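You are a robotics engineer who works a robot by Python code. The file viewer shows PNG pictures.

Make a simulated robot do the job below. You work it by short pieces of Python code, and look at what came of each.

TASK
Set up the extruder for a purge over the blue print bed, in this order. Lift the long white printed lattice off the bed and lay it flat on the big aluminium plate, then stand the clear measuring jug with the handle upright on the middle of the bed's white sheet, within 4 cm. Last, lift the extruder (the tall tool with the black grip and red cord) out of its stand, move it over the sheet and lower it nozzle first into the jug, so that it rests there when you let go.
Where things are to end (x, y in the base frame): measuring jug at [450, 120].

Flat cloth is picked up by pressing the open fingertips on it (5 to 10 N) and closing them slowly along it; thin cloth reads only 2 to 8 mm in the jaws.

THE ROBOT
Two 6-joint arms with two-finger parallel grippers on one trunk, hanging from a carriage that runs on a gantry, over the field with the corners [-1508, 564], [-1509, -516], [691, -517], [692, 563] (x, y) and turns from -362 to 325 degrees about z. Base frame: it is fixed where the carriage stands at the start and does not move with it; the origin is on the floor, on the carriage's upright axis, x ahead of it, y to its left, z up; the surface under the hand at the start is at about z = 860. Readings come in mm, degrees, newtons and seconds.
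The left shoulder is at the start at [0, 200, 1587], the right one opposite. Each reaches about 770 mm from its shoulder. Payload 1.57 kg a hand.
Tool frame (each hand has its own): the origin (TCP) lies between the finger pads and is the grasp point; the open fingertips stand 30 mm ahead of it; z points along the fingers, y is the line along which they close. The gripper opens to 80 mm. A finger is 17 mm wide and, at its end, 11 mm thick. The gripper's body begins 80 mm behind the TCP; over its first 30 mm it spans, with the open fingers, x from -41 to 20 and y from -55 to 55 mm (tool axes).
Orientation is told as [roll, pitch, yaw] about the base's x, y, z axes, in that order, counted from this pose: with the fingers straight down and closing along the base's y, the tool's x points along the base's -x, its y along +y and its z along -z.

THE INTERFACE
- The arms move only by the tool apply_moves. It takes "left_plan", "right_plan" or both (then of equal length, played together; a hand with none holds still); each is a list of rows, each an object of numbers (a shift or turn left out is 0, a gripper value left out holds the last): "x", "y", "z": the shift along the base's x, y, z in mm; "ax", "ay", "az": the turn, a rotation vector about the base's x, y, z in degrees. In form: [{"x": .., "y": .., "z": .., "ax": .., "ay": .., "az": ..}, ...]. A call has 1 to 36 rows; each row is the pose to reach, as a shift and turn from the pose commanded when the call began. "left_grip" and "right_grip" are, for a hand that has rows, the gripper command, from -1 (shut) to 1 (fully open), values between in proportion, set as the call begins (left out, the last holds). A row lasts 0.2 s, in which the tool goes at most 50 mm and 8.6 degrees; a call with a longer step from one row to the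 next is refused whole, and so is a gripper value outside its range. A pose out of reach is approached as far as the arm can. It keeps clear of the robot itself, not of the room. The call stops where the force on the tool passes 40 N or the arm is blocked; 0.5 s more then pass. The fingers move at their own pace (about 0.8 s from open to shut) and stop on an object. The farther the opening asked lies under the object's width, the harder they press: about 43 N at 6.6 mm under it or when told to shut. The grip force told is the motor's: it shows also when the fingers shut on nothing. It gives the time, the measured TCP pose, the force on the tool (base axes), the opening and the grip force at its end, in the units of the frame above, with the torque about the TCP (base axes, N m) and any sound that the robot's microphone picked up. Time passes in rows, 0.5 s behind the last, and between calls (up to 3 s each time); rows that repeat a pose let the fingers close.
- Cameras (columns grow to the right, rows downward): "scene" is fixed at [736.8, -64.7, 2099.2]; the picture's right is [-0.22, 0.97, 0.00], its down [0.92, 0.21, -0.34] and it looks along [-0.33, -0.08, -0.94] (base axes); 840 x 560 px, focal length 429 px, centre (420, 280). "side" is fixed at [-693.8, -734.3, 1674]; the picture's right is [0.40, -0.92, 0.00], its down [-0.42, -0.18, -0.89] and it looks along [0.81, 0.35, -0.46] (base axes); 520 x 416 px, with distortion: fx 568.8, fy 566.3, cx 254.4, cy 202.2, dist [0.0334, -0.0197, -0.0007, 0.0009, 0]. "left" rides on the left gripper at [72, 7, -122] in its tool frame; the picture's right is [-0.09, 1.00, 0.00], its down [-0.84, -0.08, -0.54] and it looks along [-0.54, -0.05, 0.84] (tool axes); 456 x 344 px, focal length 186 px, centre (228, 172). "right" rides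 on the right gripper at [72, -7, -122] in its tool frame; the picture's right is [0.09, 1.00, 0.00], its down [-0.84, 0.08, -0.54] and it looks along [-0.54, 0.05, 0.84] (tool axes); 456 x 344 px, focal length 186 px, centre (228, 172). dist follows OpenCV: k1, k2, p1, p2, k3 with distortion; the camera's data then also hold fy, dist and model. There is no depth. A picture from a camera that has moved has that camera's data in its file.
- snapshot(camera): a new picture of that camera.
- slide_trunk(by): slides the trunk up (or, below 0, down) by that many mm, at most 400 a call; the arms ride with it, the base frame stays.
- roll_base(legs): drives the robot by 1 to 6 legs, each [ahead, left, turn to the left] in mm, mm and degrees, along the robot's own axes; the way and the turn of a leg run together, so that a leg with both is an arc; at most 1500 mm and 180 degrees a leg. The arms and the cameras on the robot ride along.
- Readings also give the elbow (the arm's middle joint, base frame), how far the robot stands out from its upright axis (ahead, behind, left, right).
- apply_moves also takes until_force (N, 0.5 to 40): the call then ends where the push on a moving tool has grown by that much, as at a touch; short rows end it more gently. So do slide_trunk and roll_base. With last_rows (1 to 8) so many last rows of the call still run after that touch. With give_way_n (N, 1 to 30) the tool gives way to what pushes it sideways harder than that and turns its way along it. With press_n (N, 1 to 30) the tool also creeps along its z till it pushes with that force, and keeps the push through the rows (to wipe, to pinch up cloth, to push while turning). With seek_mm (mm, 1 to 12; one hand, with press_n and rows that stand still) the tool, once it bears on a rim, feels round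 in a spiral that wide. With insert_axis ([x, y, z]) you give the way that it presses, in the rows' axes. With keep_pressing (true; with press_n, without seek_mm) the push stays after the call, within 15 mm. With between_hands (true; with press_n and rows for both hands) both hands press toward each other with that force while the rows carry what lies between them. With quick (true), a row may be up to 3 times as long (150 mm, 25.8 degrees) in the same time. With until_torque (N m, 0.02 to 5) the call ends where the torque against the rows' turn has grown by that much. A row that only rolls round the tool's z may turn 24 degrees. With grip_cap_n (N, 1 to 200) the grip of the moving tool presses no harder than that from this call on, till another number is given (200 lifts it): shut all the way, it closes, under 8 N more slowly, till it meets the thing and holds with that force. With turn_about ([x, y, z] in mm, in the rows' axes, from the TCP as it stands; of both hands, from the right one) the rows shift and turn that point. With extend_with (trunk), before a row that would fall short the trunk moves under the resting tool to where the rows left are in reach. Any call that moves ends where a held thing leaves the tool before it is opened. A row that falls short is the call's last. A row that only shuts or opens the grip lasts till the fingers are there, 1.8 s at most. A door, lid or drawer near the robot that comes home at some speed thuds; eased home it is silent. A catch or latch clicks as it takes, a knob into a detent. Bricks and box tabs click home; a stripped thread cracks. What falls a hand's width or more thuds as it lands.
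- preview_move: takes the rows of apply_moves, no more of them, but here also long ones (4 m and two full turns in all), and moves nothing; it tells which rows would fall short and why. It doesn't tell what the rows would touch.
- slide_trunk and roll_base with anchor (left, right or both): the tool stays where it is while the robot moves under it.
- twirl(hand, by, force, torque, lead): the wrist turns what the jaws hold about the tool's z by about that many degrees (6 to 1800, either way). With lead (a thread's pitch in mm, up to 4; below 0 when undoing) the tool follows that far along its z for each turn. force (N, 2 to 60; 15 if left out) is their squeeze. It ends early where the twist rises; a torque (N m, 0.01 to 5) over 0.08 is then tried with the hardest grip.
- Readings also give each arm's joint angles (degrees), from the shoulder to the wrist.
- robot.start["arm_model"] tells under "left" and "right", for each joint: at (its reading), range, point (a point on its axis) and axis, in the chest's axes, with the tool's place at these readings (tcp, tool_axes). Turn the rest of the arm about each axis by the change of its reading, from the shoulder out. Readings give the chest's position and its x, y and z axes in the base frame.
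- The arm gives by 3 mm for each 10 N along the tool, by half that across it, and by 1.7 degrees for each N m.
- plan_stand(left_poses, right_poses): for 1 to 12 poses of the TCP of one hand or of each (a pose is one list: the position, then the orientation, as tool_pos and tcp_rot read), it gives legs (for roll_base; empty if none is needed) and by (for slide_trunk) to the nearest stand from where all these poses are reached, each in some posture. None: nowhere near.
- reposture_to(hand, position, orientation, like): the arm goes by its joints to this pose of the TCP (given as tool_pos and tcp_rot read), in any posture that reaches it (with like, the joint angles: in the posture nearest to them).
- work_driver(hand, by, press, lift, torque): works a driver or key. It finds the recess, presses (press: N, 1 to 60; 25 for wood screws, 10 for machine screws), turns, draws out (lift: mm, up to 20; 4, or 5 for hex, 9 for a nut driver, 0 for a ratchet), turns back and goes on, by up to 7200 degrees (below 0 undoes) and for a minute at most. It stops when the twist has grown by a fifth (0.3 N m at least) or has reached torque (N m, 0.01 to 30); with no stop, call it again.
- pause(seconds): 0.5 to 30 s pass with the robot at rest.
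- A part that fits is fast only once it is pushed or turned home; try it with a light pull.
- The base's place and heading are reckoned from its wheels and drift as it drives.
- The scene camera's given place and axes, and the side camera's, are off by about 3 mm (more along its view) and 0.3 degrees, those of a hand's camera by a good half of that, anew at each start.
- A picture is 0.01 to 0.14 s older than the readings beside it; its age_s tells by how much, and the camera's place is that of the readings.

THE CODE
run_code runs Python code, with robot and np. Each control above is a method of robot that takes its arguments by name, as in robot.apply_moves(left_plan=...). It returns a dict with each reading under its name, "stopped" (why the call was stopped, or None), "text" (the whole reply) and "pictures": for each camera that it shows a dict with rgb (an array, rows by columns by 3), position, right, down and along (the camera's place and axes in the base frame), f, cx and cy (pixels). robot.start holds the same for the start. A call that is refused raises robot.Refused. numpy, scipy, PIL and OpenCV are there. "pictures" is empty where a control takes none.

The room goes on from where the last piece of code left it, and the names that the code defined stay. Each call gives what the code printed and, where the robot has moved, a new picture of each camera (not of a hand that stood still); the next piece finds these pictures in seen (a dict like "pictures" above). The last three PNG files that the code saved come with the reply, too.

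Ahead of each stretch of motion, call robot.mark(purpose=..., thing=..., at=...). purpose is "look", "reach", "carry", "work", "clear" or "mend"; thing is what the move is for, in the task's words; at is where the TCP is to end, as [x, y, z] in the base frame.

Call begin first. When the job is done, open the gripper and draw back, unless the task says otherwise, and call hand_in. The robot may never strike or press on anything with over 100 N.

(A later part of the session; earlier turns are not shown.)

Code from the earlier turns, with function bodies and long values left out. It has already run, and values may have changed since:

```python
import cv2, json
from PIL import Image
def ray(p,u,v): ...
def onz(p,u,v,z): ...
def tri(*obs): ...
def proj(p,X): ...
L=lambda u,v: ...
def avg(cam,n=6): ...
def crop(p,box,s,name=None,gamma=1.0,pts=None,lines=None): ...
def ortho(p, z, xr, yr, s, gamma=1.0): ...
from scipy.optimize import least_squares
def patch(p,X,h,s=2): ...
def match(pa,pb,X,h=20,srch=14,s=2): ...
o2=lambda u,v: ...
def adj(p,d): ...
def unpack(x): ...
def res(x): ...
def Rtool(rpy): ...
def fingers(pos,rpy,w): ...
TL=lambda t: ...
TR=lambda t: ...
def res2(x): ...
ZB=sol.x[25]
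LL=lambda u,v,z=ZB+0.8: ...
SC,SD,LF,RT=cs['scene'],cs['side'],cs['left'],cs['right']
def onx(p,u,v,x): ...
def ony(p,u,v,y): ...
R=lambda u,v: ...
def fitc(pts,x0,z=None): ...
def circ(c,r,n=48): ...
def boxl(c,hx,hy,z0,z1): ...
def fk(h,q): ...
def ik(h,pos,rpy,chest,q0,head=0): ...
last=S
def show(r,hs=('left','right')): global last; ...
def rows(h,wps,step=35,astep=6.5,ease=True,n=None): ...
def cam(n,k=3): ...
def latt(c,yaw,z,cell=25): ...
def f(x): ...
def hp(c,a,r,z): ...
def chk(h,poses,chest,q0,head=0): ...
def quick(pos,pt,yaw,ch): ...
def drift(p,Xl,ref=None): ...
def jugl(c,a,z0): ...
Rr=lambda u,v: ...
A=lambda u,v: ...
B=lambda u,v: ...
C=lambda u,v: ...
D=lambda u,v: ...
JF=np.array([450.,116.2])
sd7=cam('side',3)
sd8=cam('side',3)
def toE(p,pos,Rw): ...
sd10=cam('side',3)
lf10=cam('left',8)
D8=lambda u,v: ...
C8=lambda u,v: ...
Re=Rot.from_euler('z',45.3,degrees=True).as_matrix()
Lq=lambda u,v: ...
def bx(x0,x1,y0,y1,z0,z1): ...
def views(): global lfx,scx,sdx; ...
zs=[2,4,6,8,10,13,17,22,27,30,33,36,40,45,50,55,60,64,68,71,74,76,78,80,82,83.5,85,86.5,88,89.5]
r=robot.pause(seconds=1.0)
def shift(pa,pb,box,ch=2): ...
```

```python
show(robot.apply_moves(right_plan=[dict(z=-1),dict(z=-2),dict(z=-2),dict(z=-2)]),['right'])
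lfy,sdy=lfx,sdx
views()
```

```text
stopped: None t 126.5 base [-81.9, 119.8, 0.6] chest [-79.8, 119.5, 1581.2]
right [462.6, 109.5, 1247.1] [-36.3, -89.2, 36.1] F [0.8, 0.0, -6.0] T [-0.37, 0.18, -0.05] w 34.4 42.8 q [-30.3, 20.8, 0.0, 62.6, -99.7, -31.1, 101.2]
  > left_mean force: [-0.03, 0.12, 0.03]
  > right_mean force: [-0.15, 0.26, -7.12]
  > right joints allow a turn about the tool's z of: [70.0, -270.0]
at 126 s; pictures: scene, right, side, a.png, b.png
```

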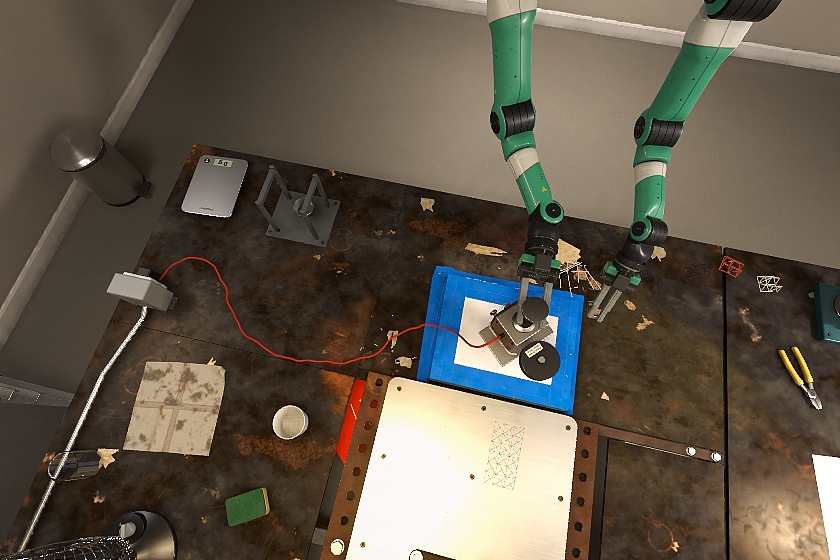

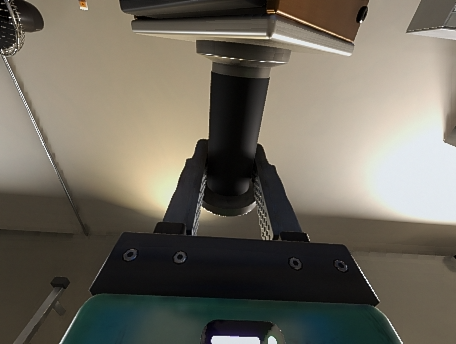

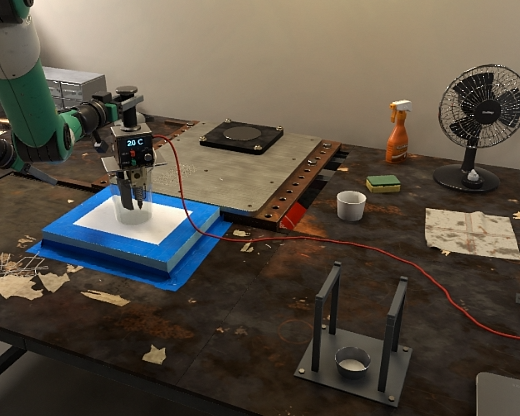

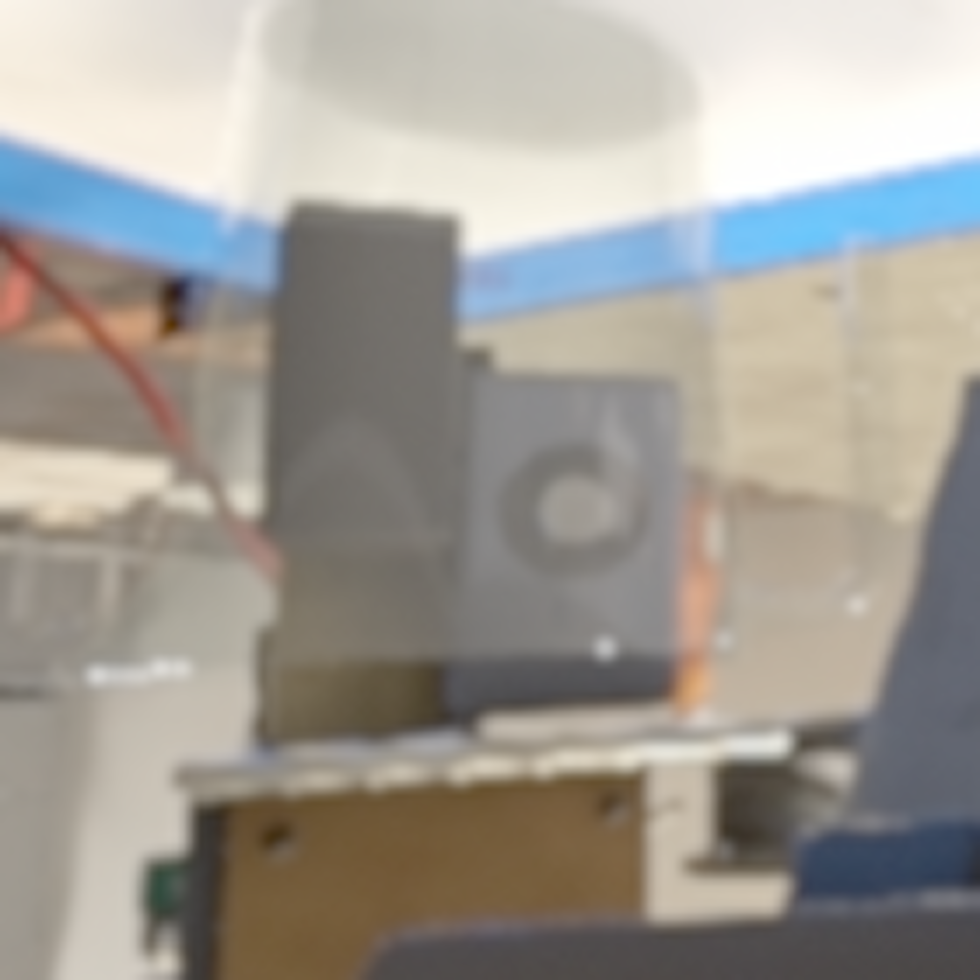

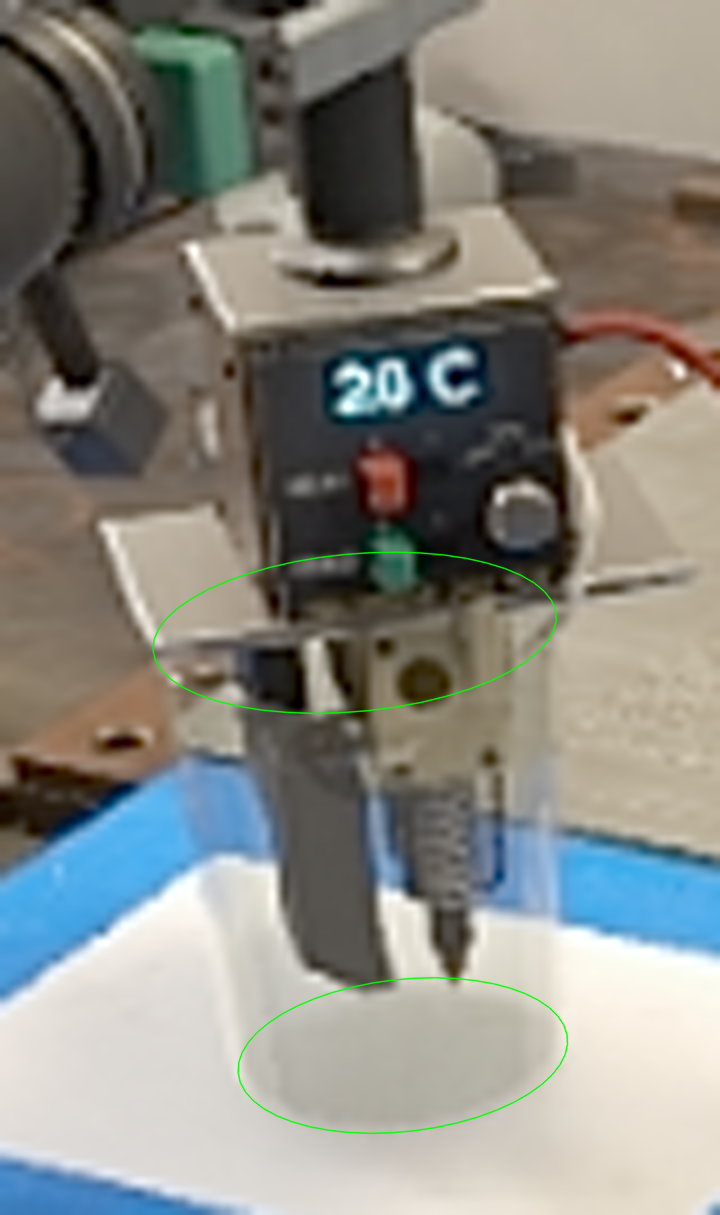

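```python
from scipy.ndimage import map_coordinates, gaussian_filter
def disc(p,z=914,r0=48):
    im=gaussian_filter(p['rgbf'][...,0],0.4);c=JF.copy()
    for it in range(3):
        pts=[]
        for a in np.radians(np.arange(0,360,6)):
            rr=np.arange(r0-8,r0+8,.25);W=np.c_[c[0]+rr*np.cos(a),c[1]+rr*np.sin(a),np.full(len(rr),z)]
            q=proj(p,W)-.5;v=map_coordinates(im,[q[:,1],q[:,0]],order=3)
            if v.min()<120: continue
            g=np.gradient(v);k=g.argmax()
            if 3<k<len(rr)-4: pts.append(W[k,:2])
        pts=np.array(pts);s=least_squares(lambda x:np.linalg.norm(pts-x[:2],axis=1)-x[2],[*c,r0],loss='soft_l1');c=s.x[:2]
    return s.x.round(1),len(pts)
for n,p in (('sd8',sd8),('sd10',sd10),('sdy',sdy),('sdx',sdx),('lf10',lf10),('lfy',lfy),('lfx',lfx)): print(n,disc(p))
print('left cam shift',shift(lf10,lfx,(130,35,235,95)),shift(lf10,lfx,(0,80,60,130)))
def hprof(p,y0,y1,x0,x1,ch): return p['rgbf'][y0:y1,x0:x1,ch].mean(0).round().astype(int)
for p in (sd8,sd10,sdx): print(hprof(p,193,196,147,157,0),hprof(p,186,189,107,116,0))
for p in (lf10,lfx): print(hprof(p,142,146,156,167,0),hprof(p,143,146,86,97,0))
Image.fromarray(np.hstack([crop(p,(100,150,165,230),10,None,.8) for p in (sd8,sdx)])).save('a.png')
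Image.fromarray(np.vstack([crop(p,(60,170,200,225),9,None,.7) for p in (lf10,lfx)])).save('b.png')
```

```text
sd8 (array([445.4, 112.7,  47.2]), 53)
sd10 (array([445.6, 112.8,  47.6]), 47)
sdy (array([445.8, 113.7,  47.1]), 52)
sdx (array([445.2, 113.3,  46.6]), 51)
lf10 (array([450.3, 116. ,  47.1]), 60)
lfy (array([448.8, 117.6,  46.3]), 59)
lfx (array([450. , 116.9,  46.5]), 59)
left cam shift (array([-0.59, -0.33], dtype=float32), 0.99) (array([-0.75, -0.07], dtype=float32), 1.0)
[ 60  79  87 105 105  70  56  48  36  34] [56 58 59 69 73 67 61 58 51]
[ 60  78  87 104 107  70  57  49  35  35] [57 57 57 69 72 67 61 57 50]
[ 66  83  90 110  91  66  51  46  33  34] [56 57 58 69 70 63 59 56 51]
[106 112 116 126 125 101  74  60  56  55  54] [52 52 53 55 56 60 64 62 60 60 62]
[103 110 115 124 124 103  75  60  56  53  53] [49 49 51 54 55 59 64 63 61 62 65]
at 126 s; pictures: a.png, b.png
```

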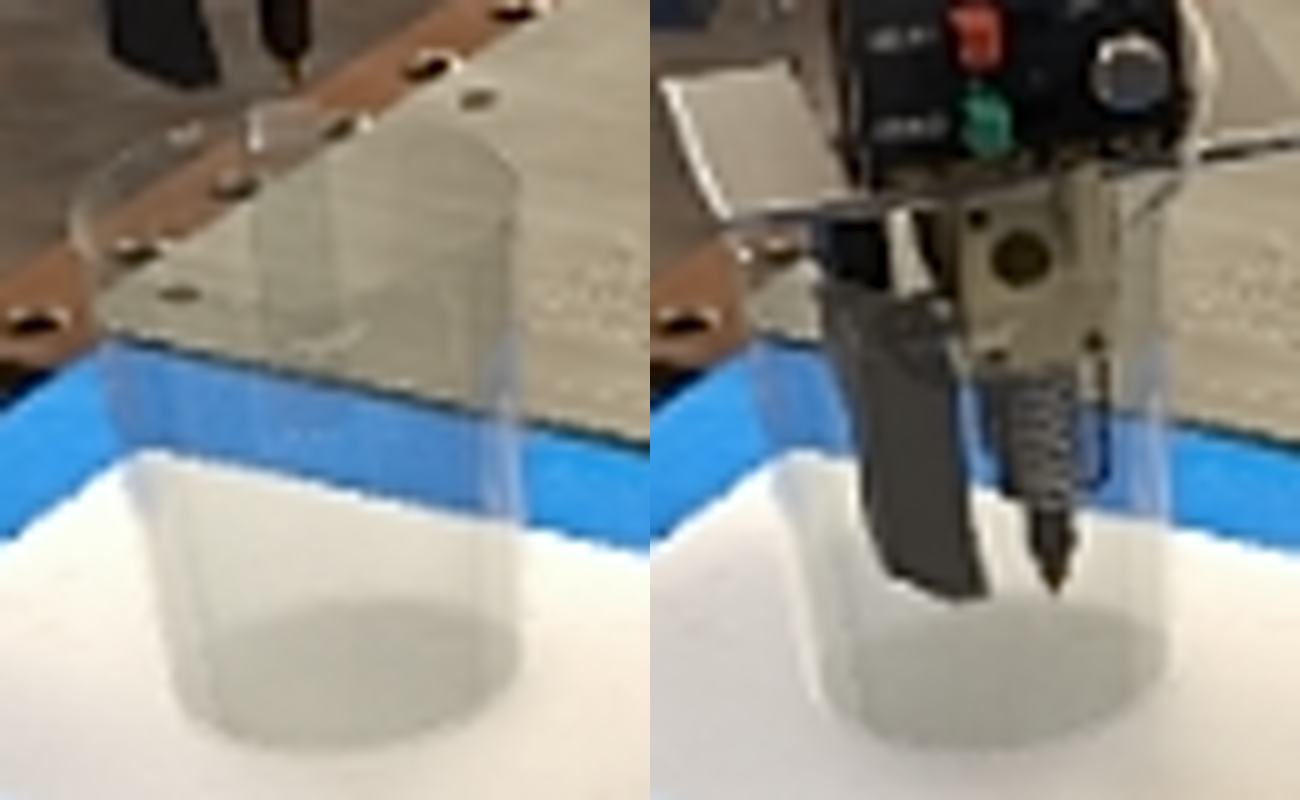

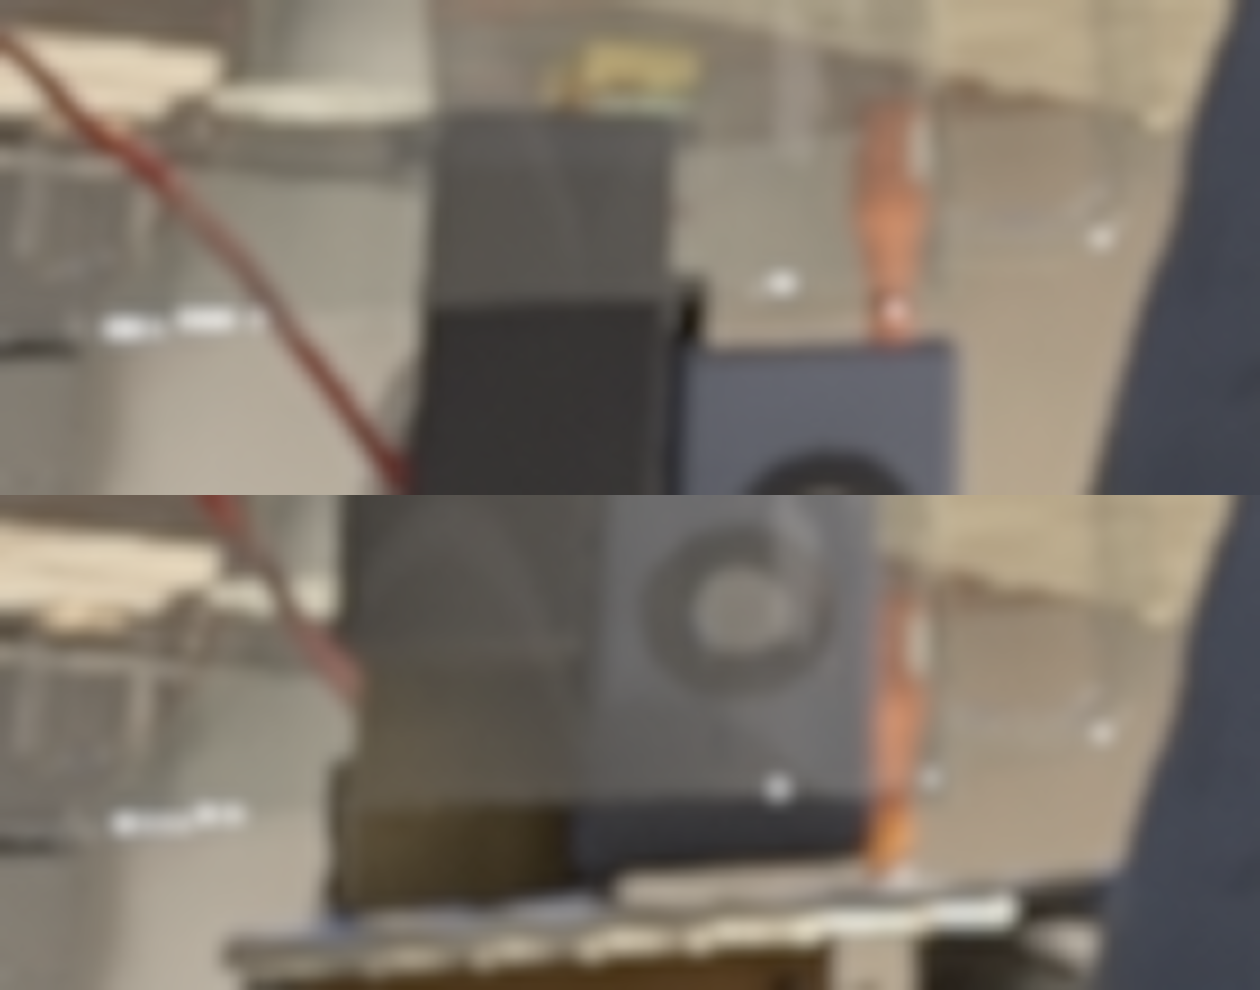

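```python
robot.mark(purpose='work',thing='extruder',at=[462,111,1228])
show(robot.apply_moves(right_plan=[dict(z=3),dict(z=6,y=1,x=.3),dict(z=6,y=2.2,x=.6)]),['right'])
show(robot.apply_moves(right_plan=[dict(z=-z) for z in np.arange(1.5,30,1.5)],until_force=5),['right'])
views()
```

```text
stopped: None t 127.3 base [-81.9, 119.8, 0.6] chest [-80.0, 119.5, 1581.1]
right [461.6, 109.7, 1248.6] [-22.9, -89.4, 22.9] F [0.4, -0.9, -12.1] T [-0.23, 0.09, -0.01] w 34.4 42.8 q [-30.5, 20.7, 0.0, 63.6, -98.6, -31.1, 100.1]
  > right joints allow a turn about the tool's z of: [70.0, -270.0]
stopped: stopped in row 5 (right hand): the force on the tool changed by as much as was asked; the commanded pose now lies on the row's line, as far along as the tool got t 128.8 base [-81.9, 119.8, 0.6] chest [-79.8, 119.5, 1581.1]
right [461.8, 110.5, 1246.3] [-35.7, -89.4, 35.8] F [-0.5, 0.2, -8.2] T [-0.27, -0.03, -0.01] w 34.4 43.2 q [-30.5, 21.0, 0.0, 62.2, -100.6, -31.3, 102.3]
  > right joints allow a turn about the tool's z of: [70.0, -270.0]
  > stopped in row 5 (right hand): the force on the tool changed by as much as was asked; the commanded pose now lies on the row's line, as far along as the tool got
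at 129 s; pictures: scene, side, a.png, b.png
```

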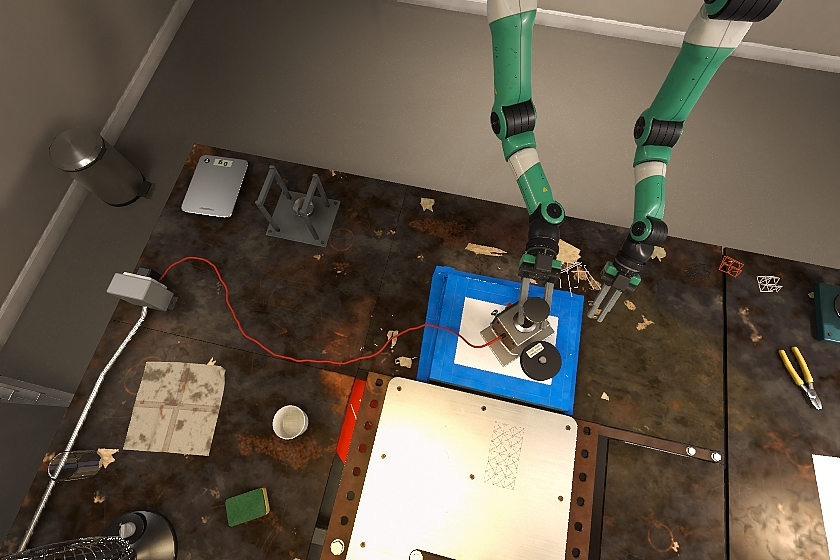

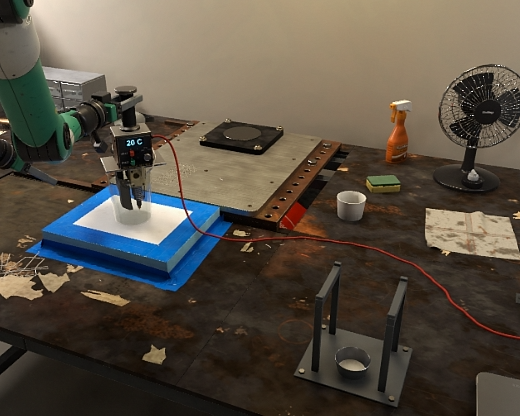

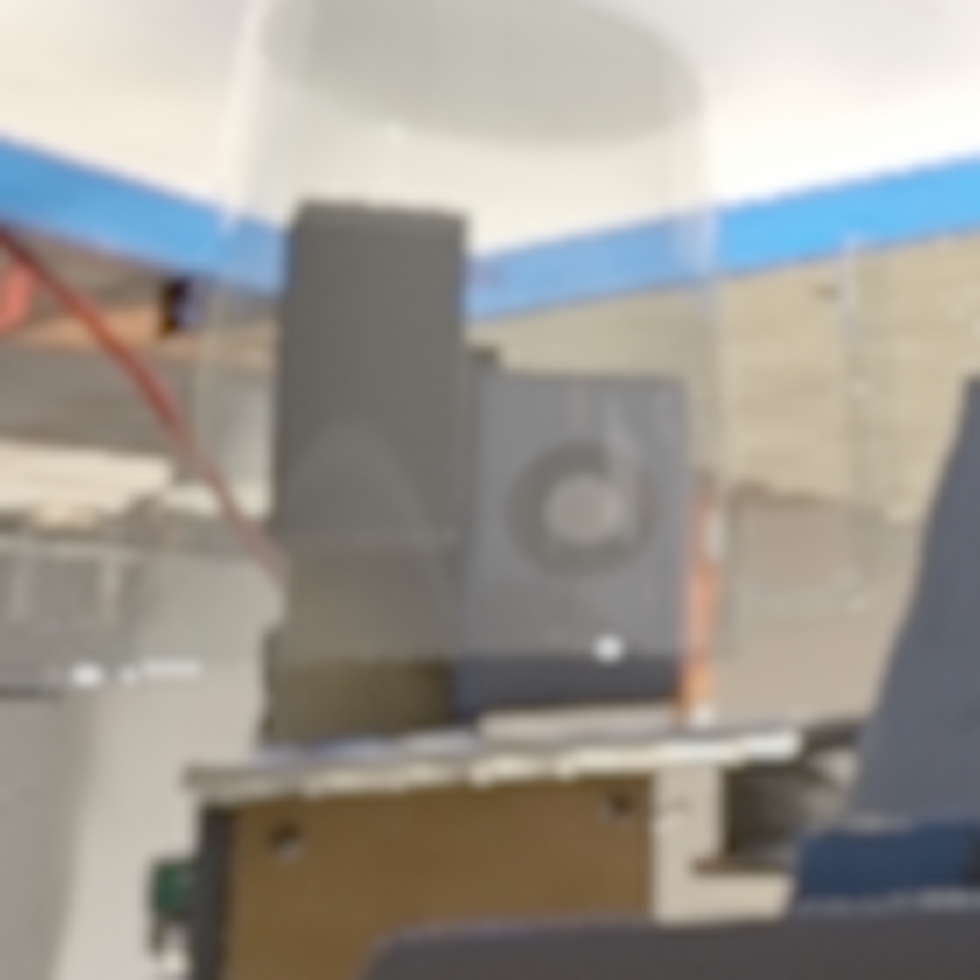

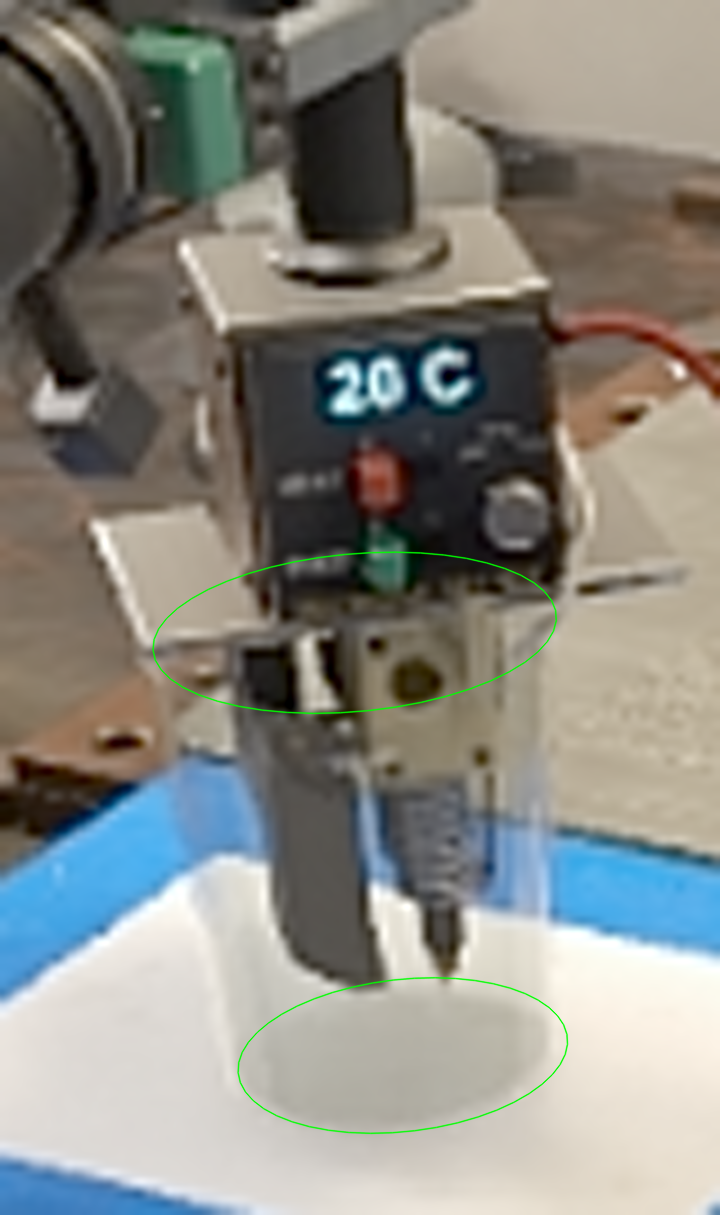

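```python
for n,p in (('sd10',sd10),('sdy',sdy),('sdx',sdx)): print(n,disc(p,911.2))
print(disc(lf10),disc(lfx),shift(lf10,lfx,(130,35,235,95)))
crop(scx,(470,285,570,390),10,'a.png',.8)
crop(sdx,(90,75,175,235),8,'b.png',.6)
crop(sd7,(345,175,410,250),14,'c.png',.55)
```

```text
sd10 (array([447.9, 114.2,  46.1]), 58)
sdy (array([450. , 116.8,  47.3]), 51)
sdx (array([447.5, 118.3,  46.8]), 51)
(array([450.3, 116. ,  47.1]), 60) (array([448.6, 118.7,  46.5]), 58) (array([-0.71, -0.32], dtype=float32), 0.99)
at 129 s; pictures: a.png, b.png, c.png
```

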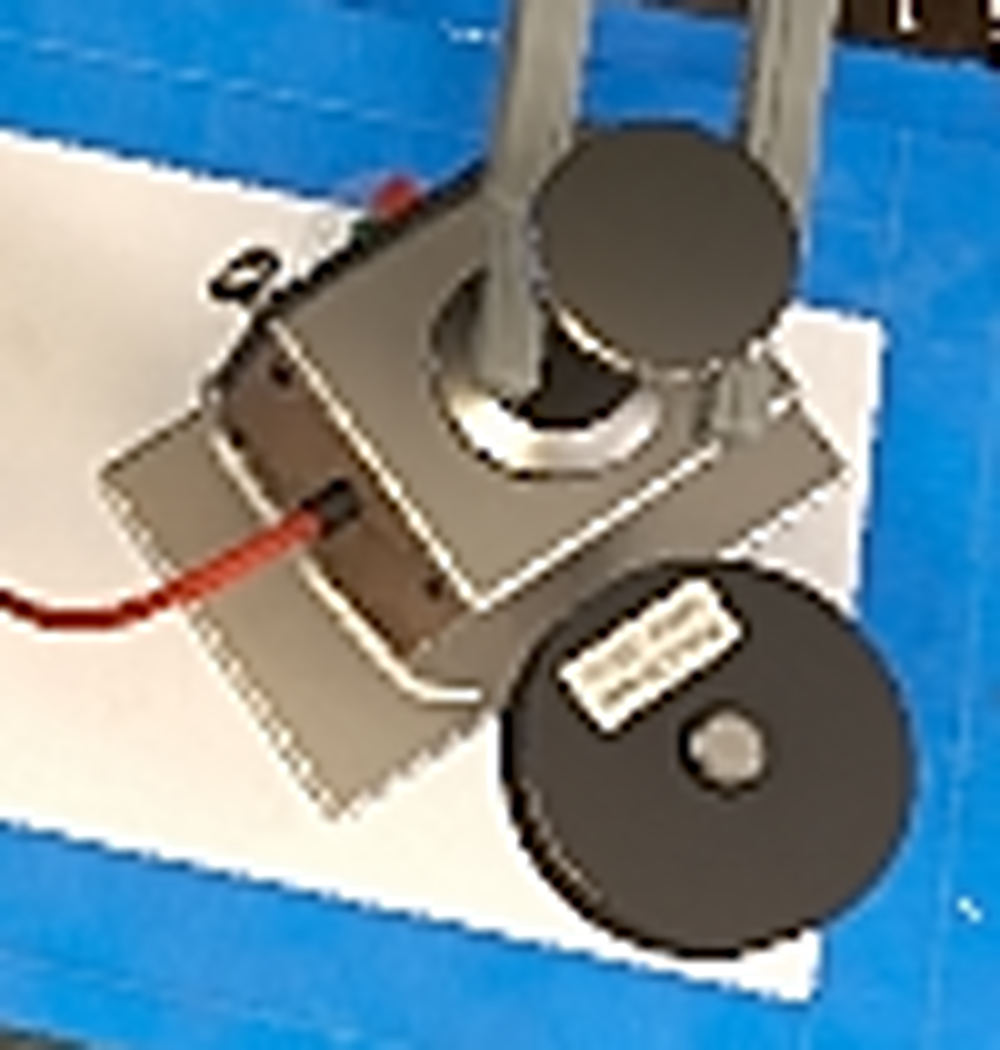

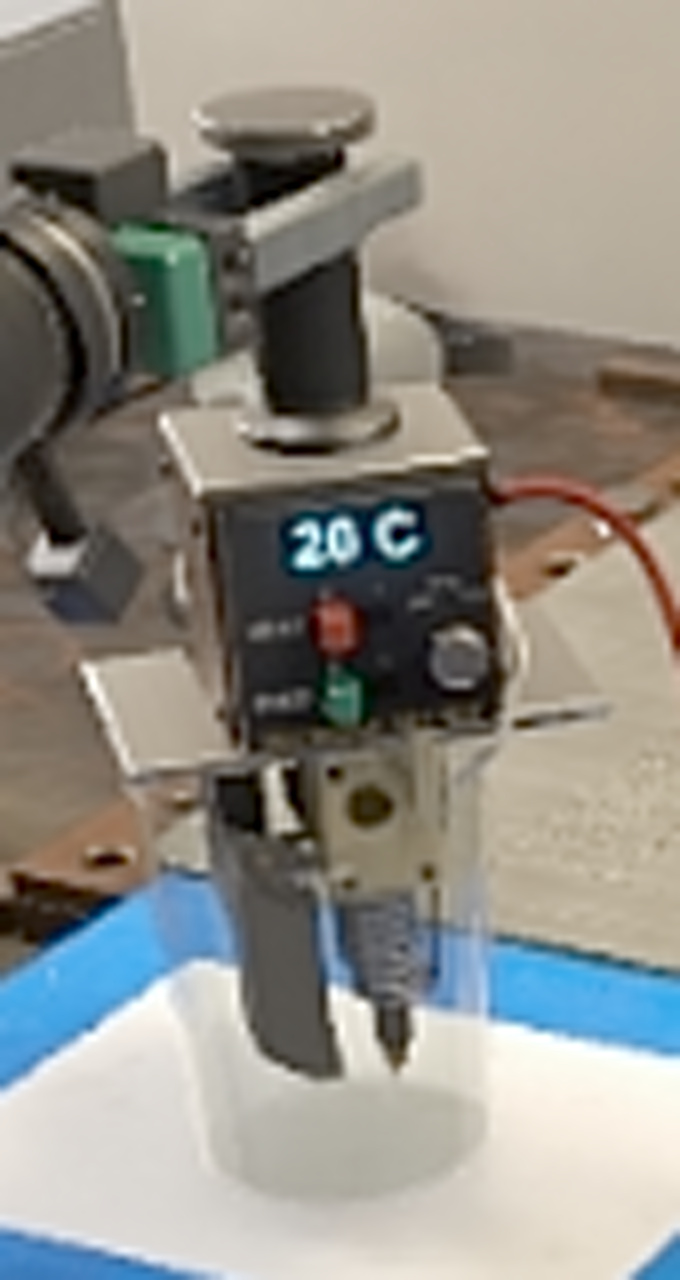

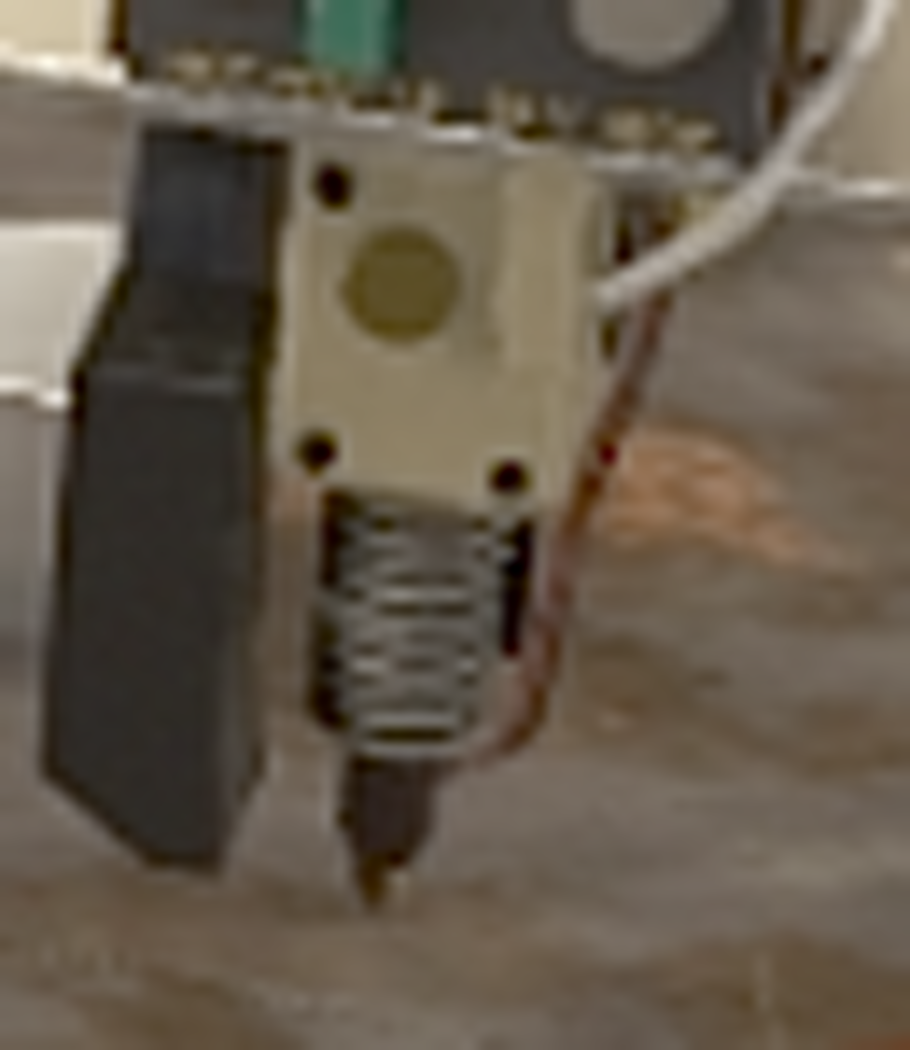

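```python
D8=lambda u,v:(sdx,90+u/8,75+v/8);C8=lambda u,v:(scx,470+u/10,285+v/10);L8=lambda u,v:(lfx,60+u/7+.7,110+v/7+.3)
cap=tri(D8(285,108),C8(665,247));print('cap',cap)
f1=tri(D8(610,707),C8(97,480));f2=tri(D8(548,607),C8(336,820));f3=tri(D8(80,661),C8(853,470));print(f1,f2,f3)
print('f3 w left',tri(D8(80,661),C8(853,470),L8(800,745)))
ax=(f2[0]+f3[0])/2-Re@[56.6,0,0];print('axis at flange',ax)
print('yaw',np.degrees(np.arctan2(*(f3[0]-f2[0])[[1,0]]))-90)
Cc=tri(D8(443,890),L8(268,632));Ac=tri(D8(262,1057),L8(290,225));print('C',Cc,'A',Ac)
J=np.array([449.,119.5])
print('J in E',Re.T@(np.r_[J,0]-ax))
for n,X in (('C',Cc[0]),('A',Ac[0])): print(n,Re.T@(X-ax),np.linalg.norm(X[:2]-J))
Ex=toE(lfx,ax,Re);Bq=ony(Ex,*L8(686,378)[1:],44.5);Bw=Re@Bq+ax;print('B',Bq,Bw,np.linalg.norm(Bw[:2]-J))
print('rim z',ony(Ex,*L8(480,655)[1:],70)+[0,0,ax[2]])
```

```text
cap (array([ 463.4,  110. , 1272.5]), [0.2, 0.2])
(array([ 486.6,   24.4, 1074.4]), [0.4, 0.4]) (array([ 555.4,   92.6, 1073.5]), [1.8, 1.8]) (array([ 444.4,  203.2, 1077.2]), [0.3, 0.3])
f3 w left (array([ 445.3,  204.2, 1077.7]), [0.9, 1.5, 2.0])
axis at flange [ 460.08785982  107.66874978 1075.35      ]
yaw 45.10342187235699
C (array([ 439.7,   63.1, 1034.7]), [12.7, 12.7]) A (array([402.5, 115.4, 967.4]), [2.0, 2.0])
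J in E [ 6.10504569e-01  1.62032837e+01 -1.07535000e+03]
C [-46.02015649 -16.85774247 -40.65      ] 57.16161299333671
A [ -35.01162695   46.37154091 -107.95      ] 46.68040274033633
B [ 42.1  44.5 -78.9] [458.07020022 168.8944719  996.45      ] 50.22033837730886
rim z [   3.3    70.   1058.35]
at 129 s; pictures: none, as the robot has not moved
```

```python
robot.mark(purpose='work',thing='extruder',at=[462,111,1228])
pl=[dict(z=3),dict(z=8,y=-.3),dict(z=13,y=-.6,az=1),dict(z=15,y=-.7,az=4,x=-1),dict(z=14,y=-.7,az=7,x=-2),dict(z=11,y=-.7,az=8.5,x=-2)]
show(robot.apply_moves(right_plan=pl,turn_about=[-13,9,0]),['right'])
show(robot.apply_moves(right_plan=[dict(z=-z) for z in np.arange(1.5,36,1.5)],until_force=5),['right'])
views()
```

```text
stopped: None t 130.7 base [-81.9, 119.8, 0.6] chest [-80.0, 119.5, 1581.1]
right [460.9, 112.2, 1257.2] [6.7, -89.4, 1.9] F [0.4, 0.3, -13.0] T [0.02, 0.05, -0.03] w 34.4 43.1 q [-26.1, 17.1, 0.0, 71.2, -93.9, -18.0, 94.3]
  > right joints allow a turn about the tool's z of: [80.0, -270.0]
stopped: stopped in row 10 (right hand): the force on the tool changed by as much as was asked; the commanded pose now lies on the row's line, as far along as the tool got t 133.2 base [-81.9, 119.8, 0.6] chest [-79.9, 119.5, 1581.0]
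right [460.8, 112.1, 1245.7] [-31.8, -89.3, 40.3] F [0.7, -1.3, -10.9] T [-0.26, -0.04, 0.01] w 34.4 43.1 q [-25.9, 17.7, 0.0, 67.5, -102.9, -18.2, 103.4]
  > right joints allow a turn about the tool's z of: [70.0, -280.0]
  > stopped in row 10 (right hand): the force on the tool changed by as much as was asked; the commanded pose now lies on the row's line, as far along as the tool got
at 133 s; pictures: scene, right, side, a.png, b.png
```

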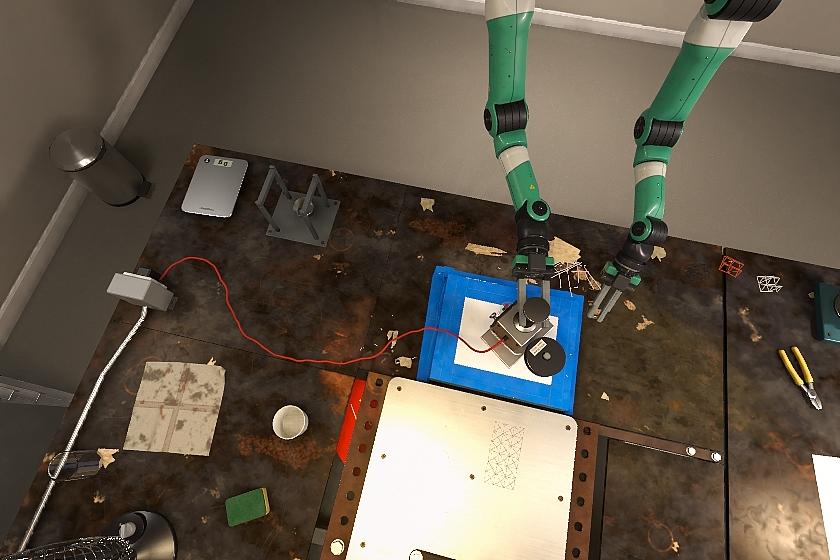

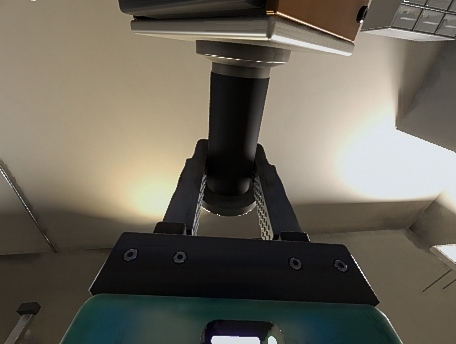

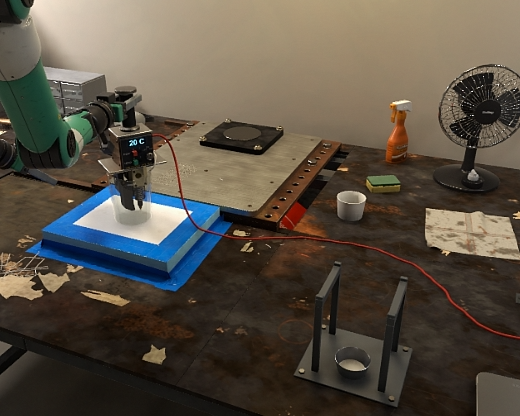

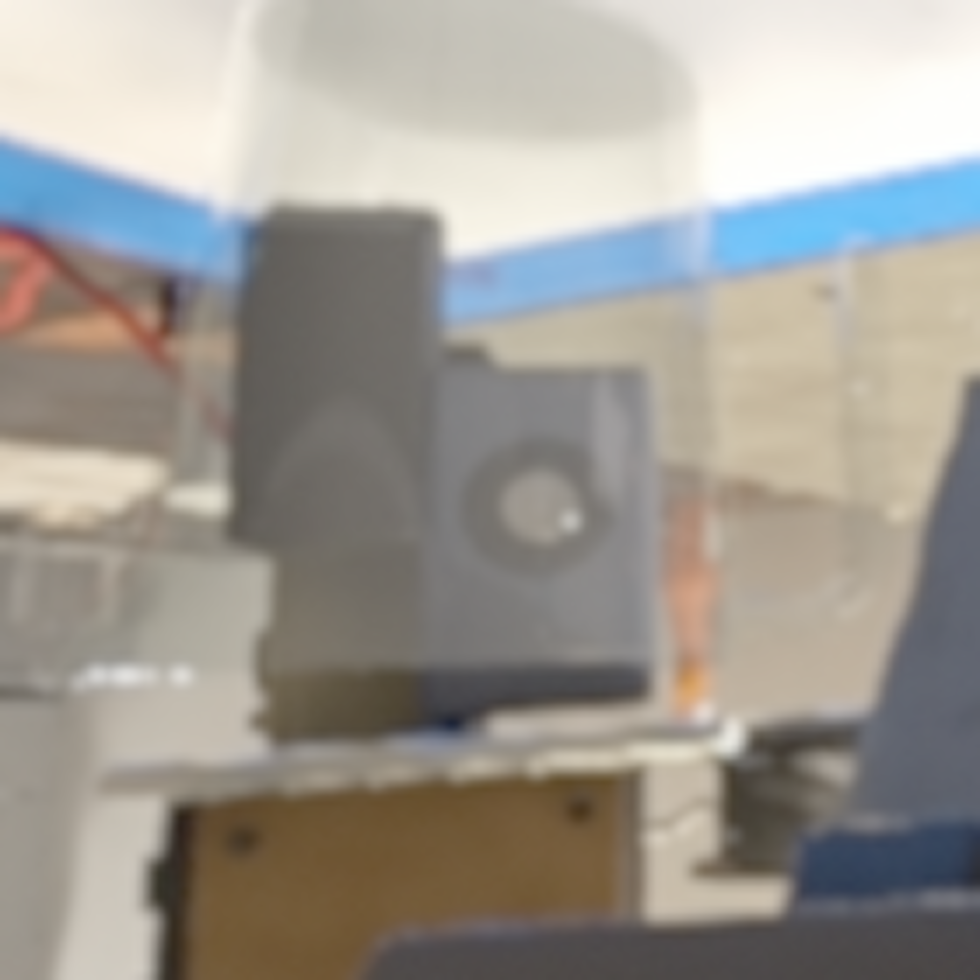

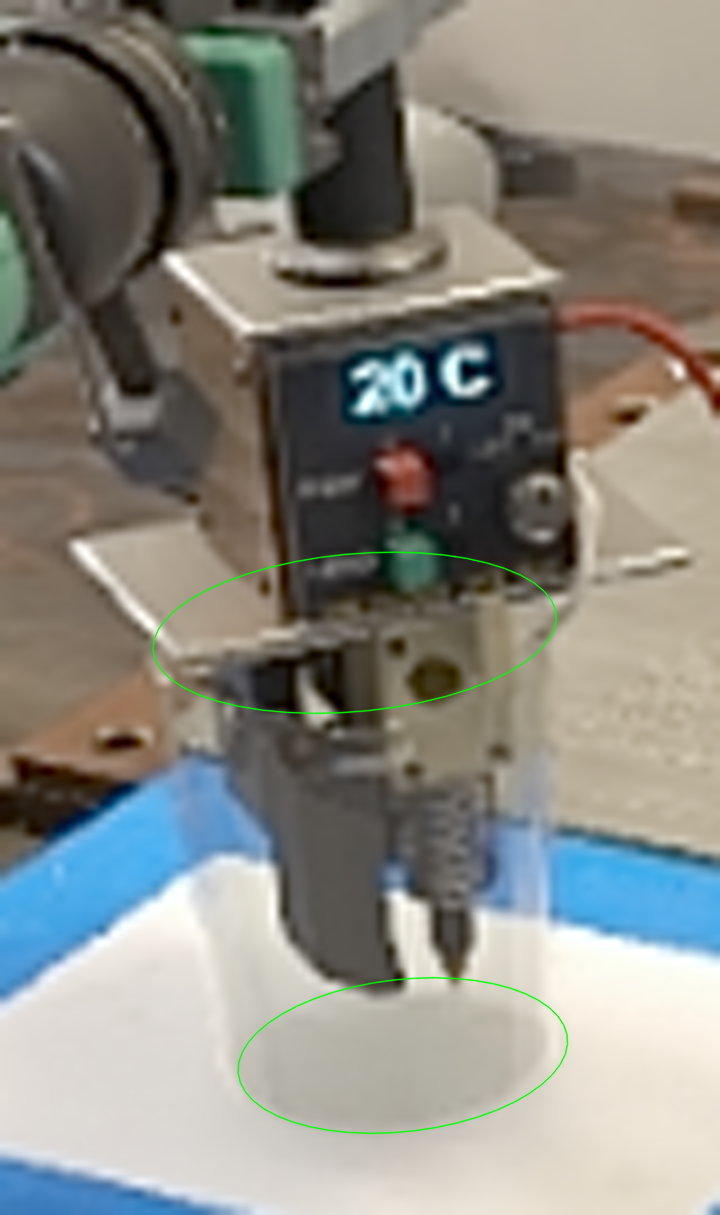

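```python
def wrench(n=3):
    F=[];T=[]
    for i in range(n):
        r=robot.pause(seconds=0.5);F.append(r['right_mean force']);T.append(r['right_ft_torque'])
    global last;last=r
    F=np.mean(F,0);T=np.mean(T,0)
    Rm=Rtool(r['right_tcp_rot']);up=-Rm[:,0]
    print('pos',r['right_tool_pos'],'lean deg',np.degrees(up[:2]).round(1),'yaw',round(np.degrees(np.arctan2(Rm[1,2],Rm[0,2])),1),'F',F.round(2),'T',T.round(3))
    dF=F-[0,0,-12.87];dT=T-[-.09,.04,-.02]
    if dF[2]>1.5:
        print('  bears at (rel TCP, z=-230):',(np.array([(-.23*dF[0]-dT[1])/dF[2],(dT[0]-.23*dF[1])/dF[2]])*1000).round())
    return F,T
show(robot.apply_moves(right_plan=[dict(z=-1),dict(z=-2),dict(z=-3)]),['right'])
wrench()
views()
```

```text
stopped: None t 134.3 base [-81.9, 119.8, 0.6] chest [-79.6, 119.4, 1581.3]
right [463.6, 111.9, 1244.1] [-60.7, -88.6, 69.0] F [-0.5, -0.4, -2.4] T [-0.7, 0.12, -0.05] w 34.4 42.6 q [-26.0, 18.2, 0.0, 66.4, -104.3, -18.5, 104.0]
  > right joints allow a turn about the tool's z of: [60.0, -280.0]
pos [463.3, 111.7, 1243.9] lean deg [0.5 1.4] yaw 8.5 F [ 0.01 -0.36  0.04] T [-0.783  0.063 -0.037]
  bears at (rel TCP, z=-230): [ -2. -47.]
at 136 s; pictures: scene, right, side, a.png, b.png
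```

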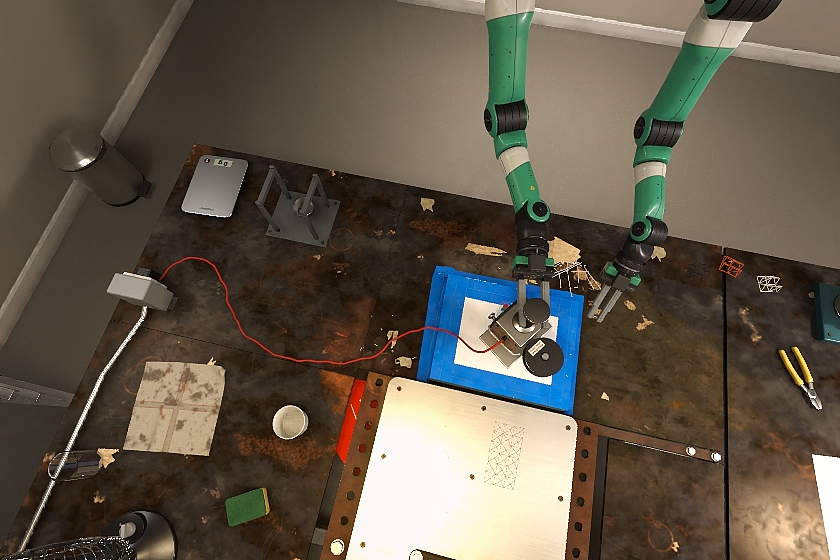

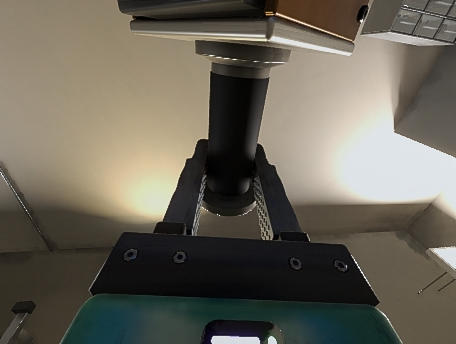

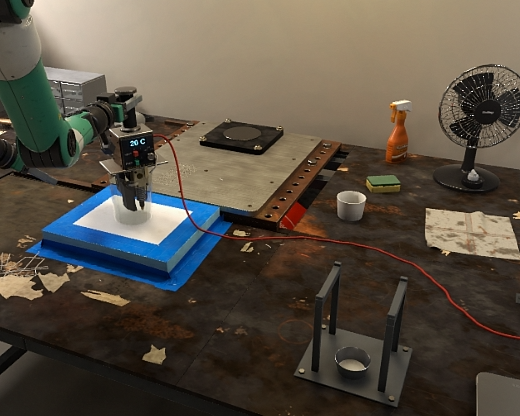

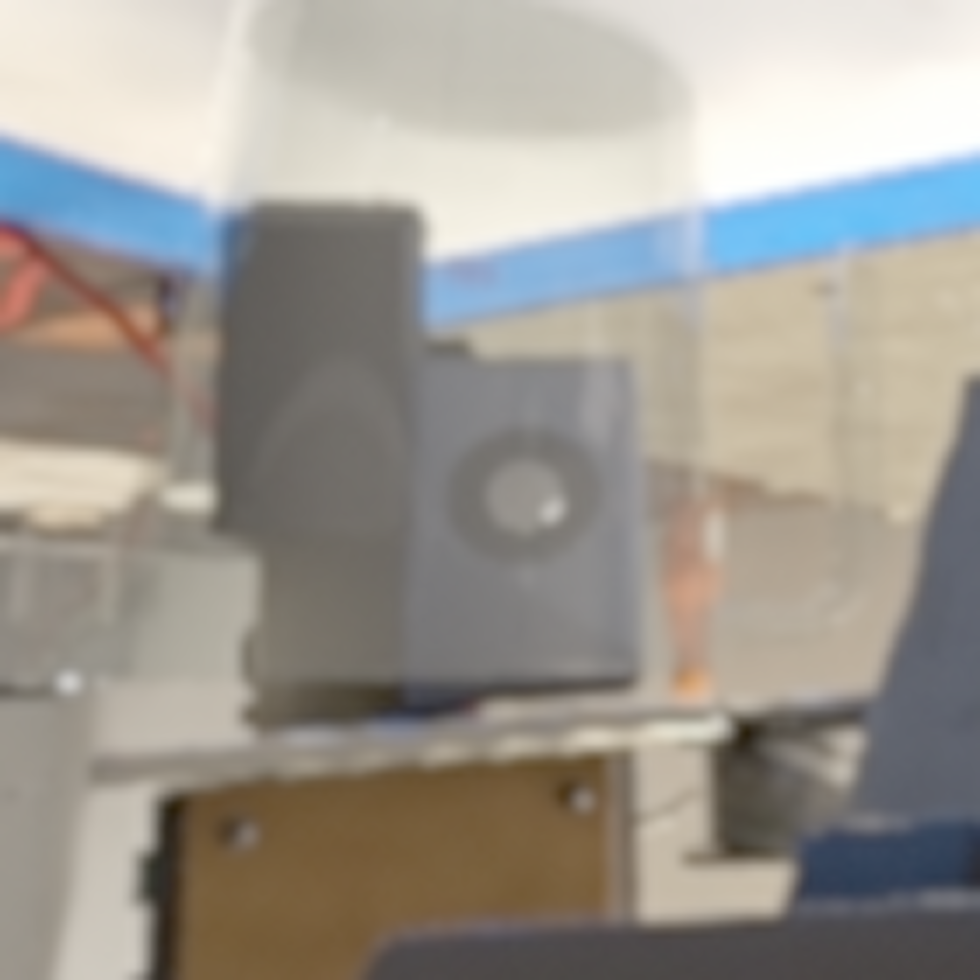

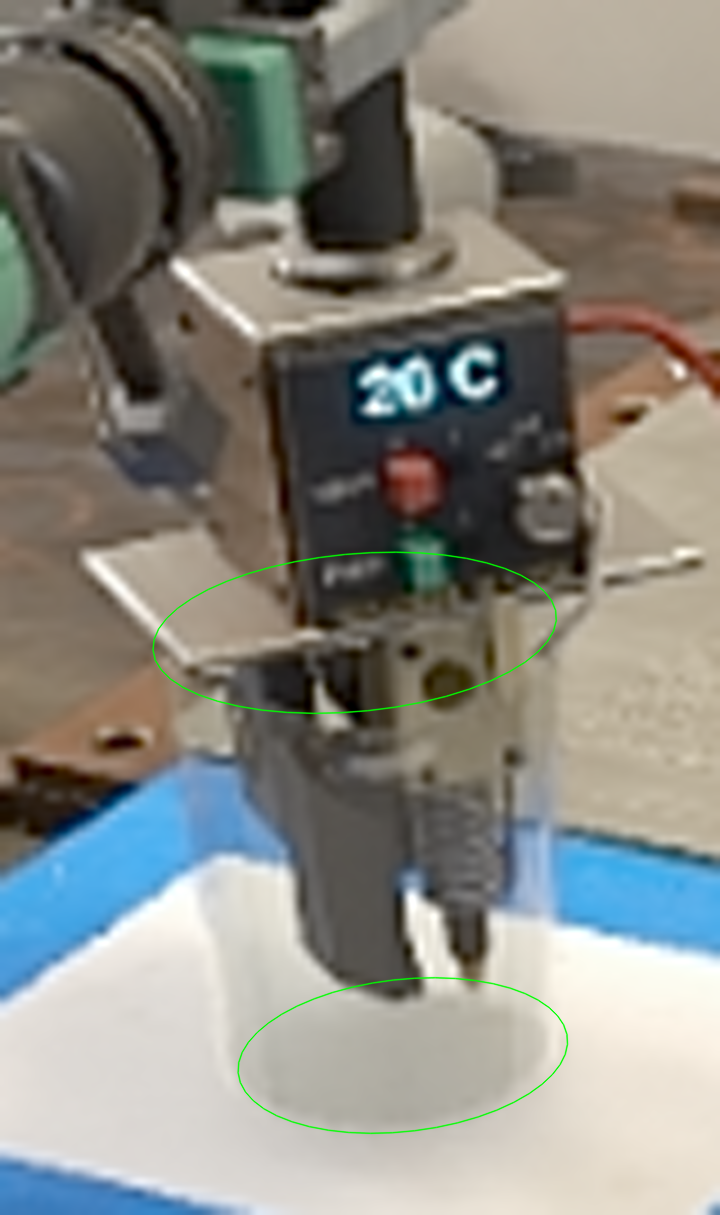

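```python
Image.fromarray(np.hstack([crop(SD,(355,280,400,335),12,None,.6),crop(sd8,(122,95,157,140),14,None,.6)[:630].repeat(1,0) if False else np.pad(crop(sd8,(122,95,157,140),14,None,.6),((0,30),(0,0),(0,0)))])).save('a.png')
Image.fromarray(np.hstack([crop(sdy,(130,150,165,195),16,None,.6),crop(sdx,(130,150,165,195),16,None,.6)])).save('b.png')
crop(scx,(470,285,570,390),10,'c.png',.8)
```

```text
at 136 s; pictures: a.png, b.png, c.png
```

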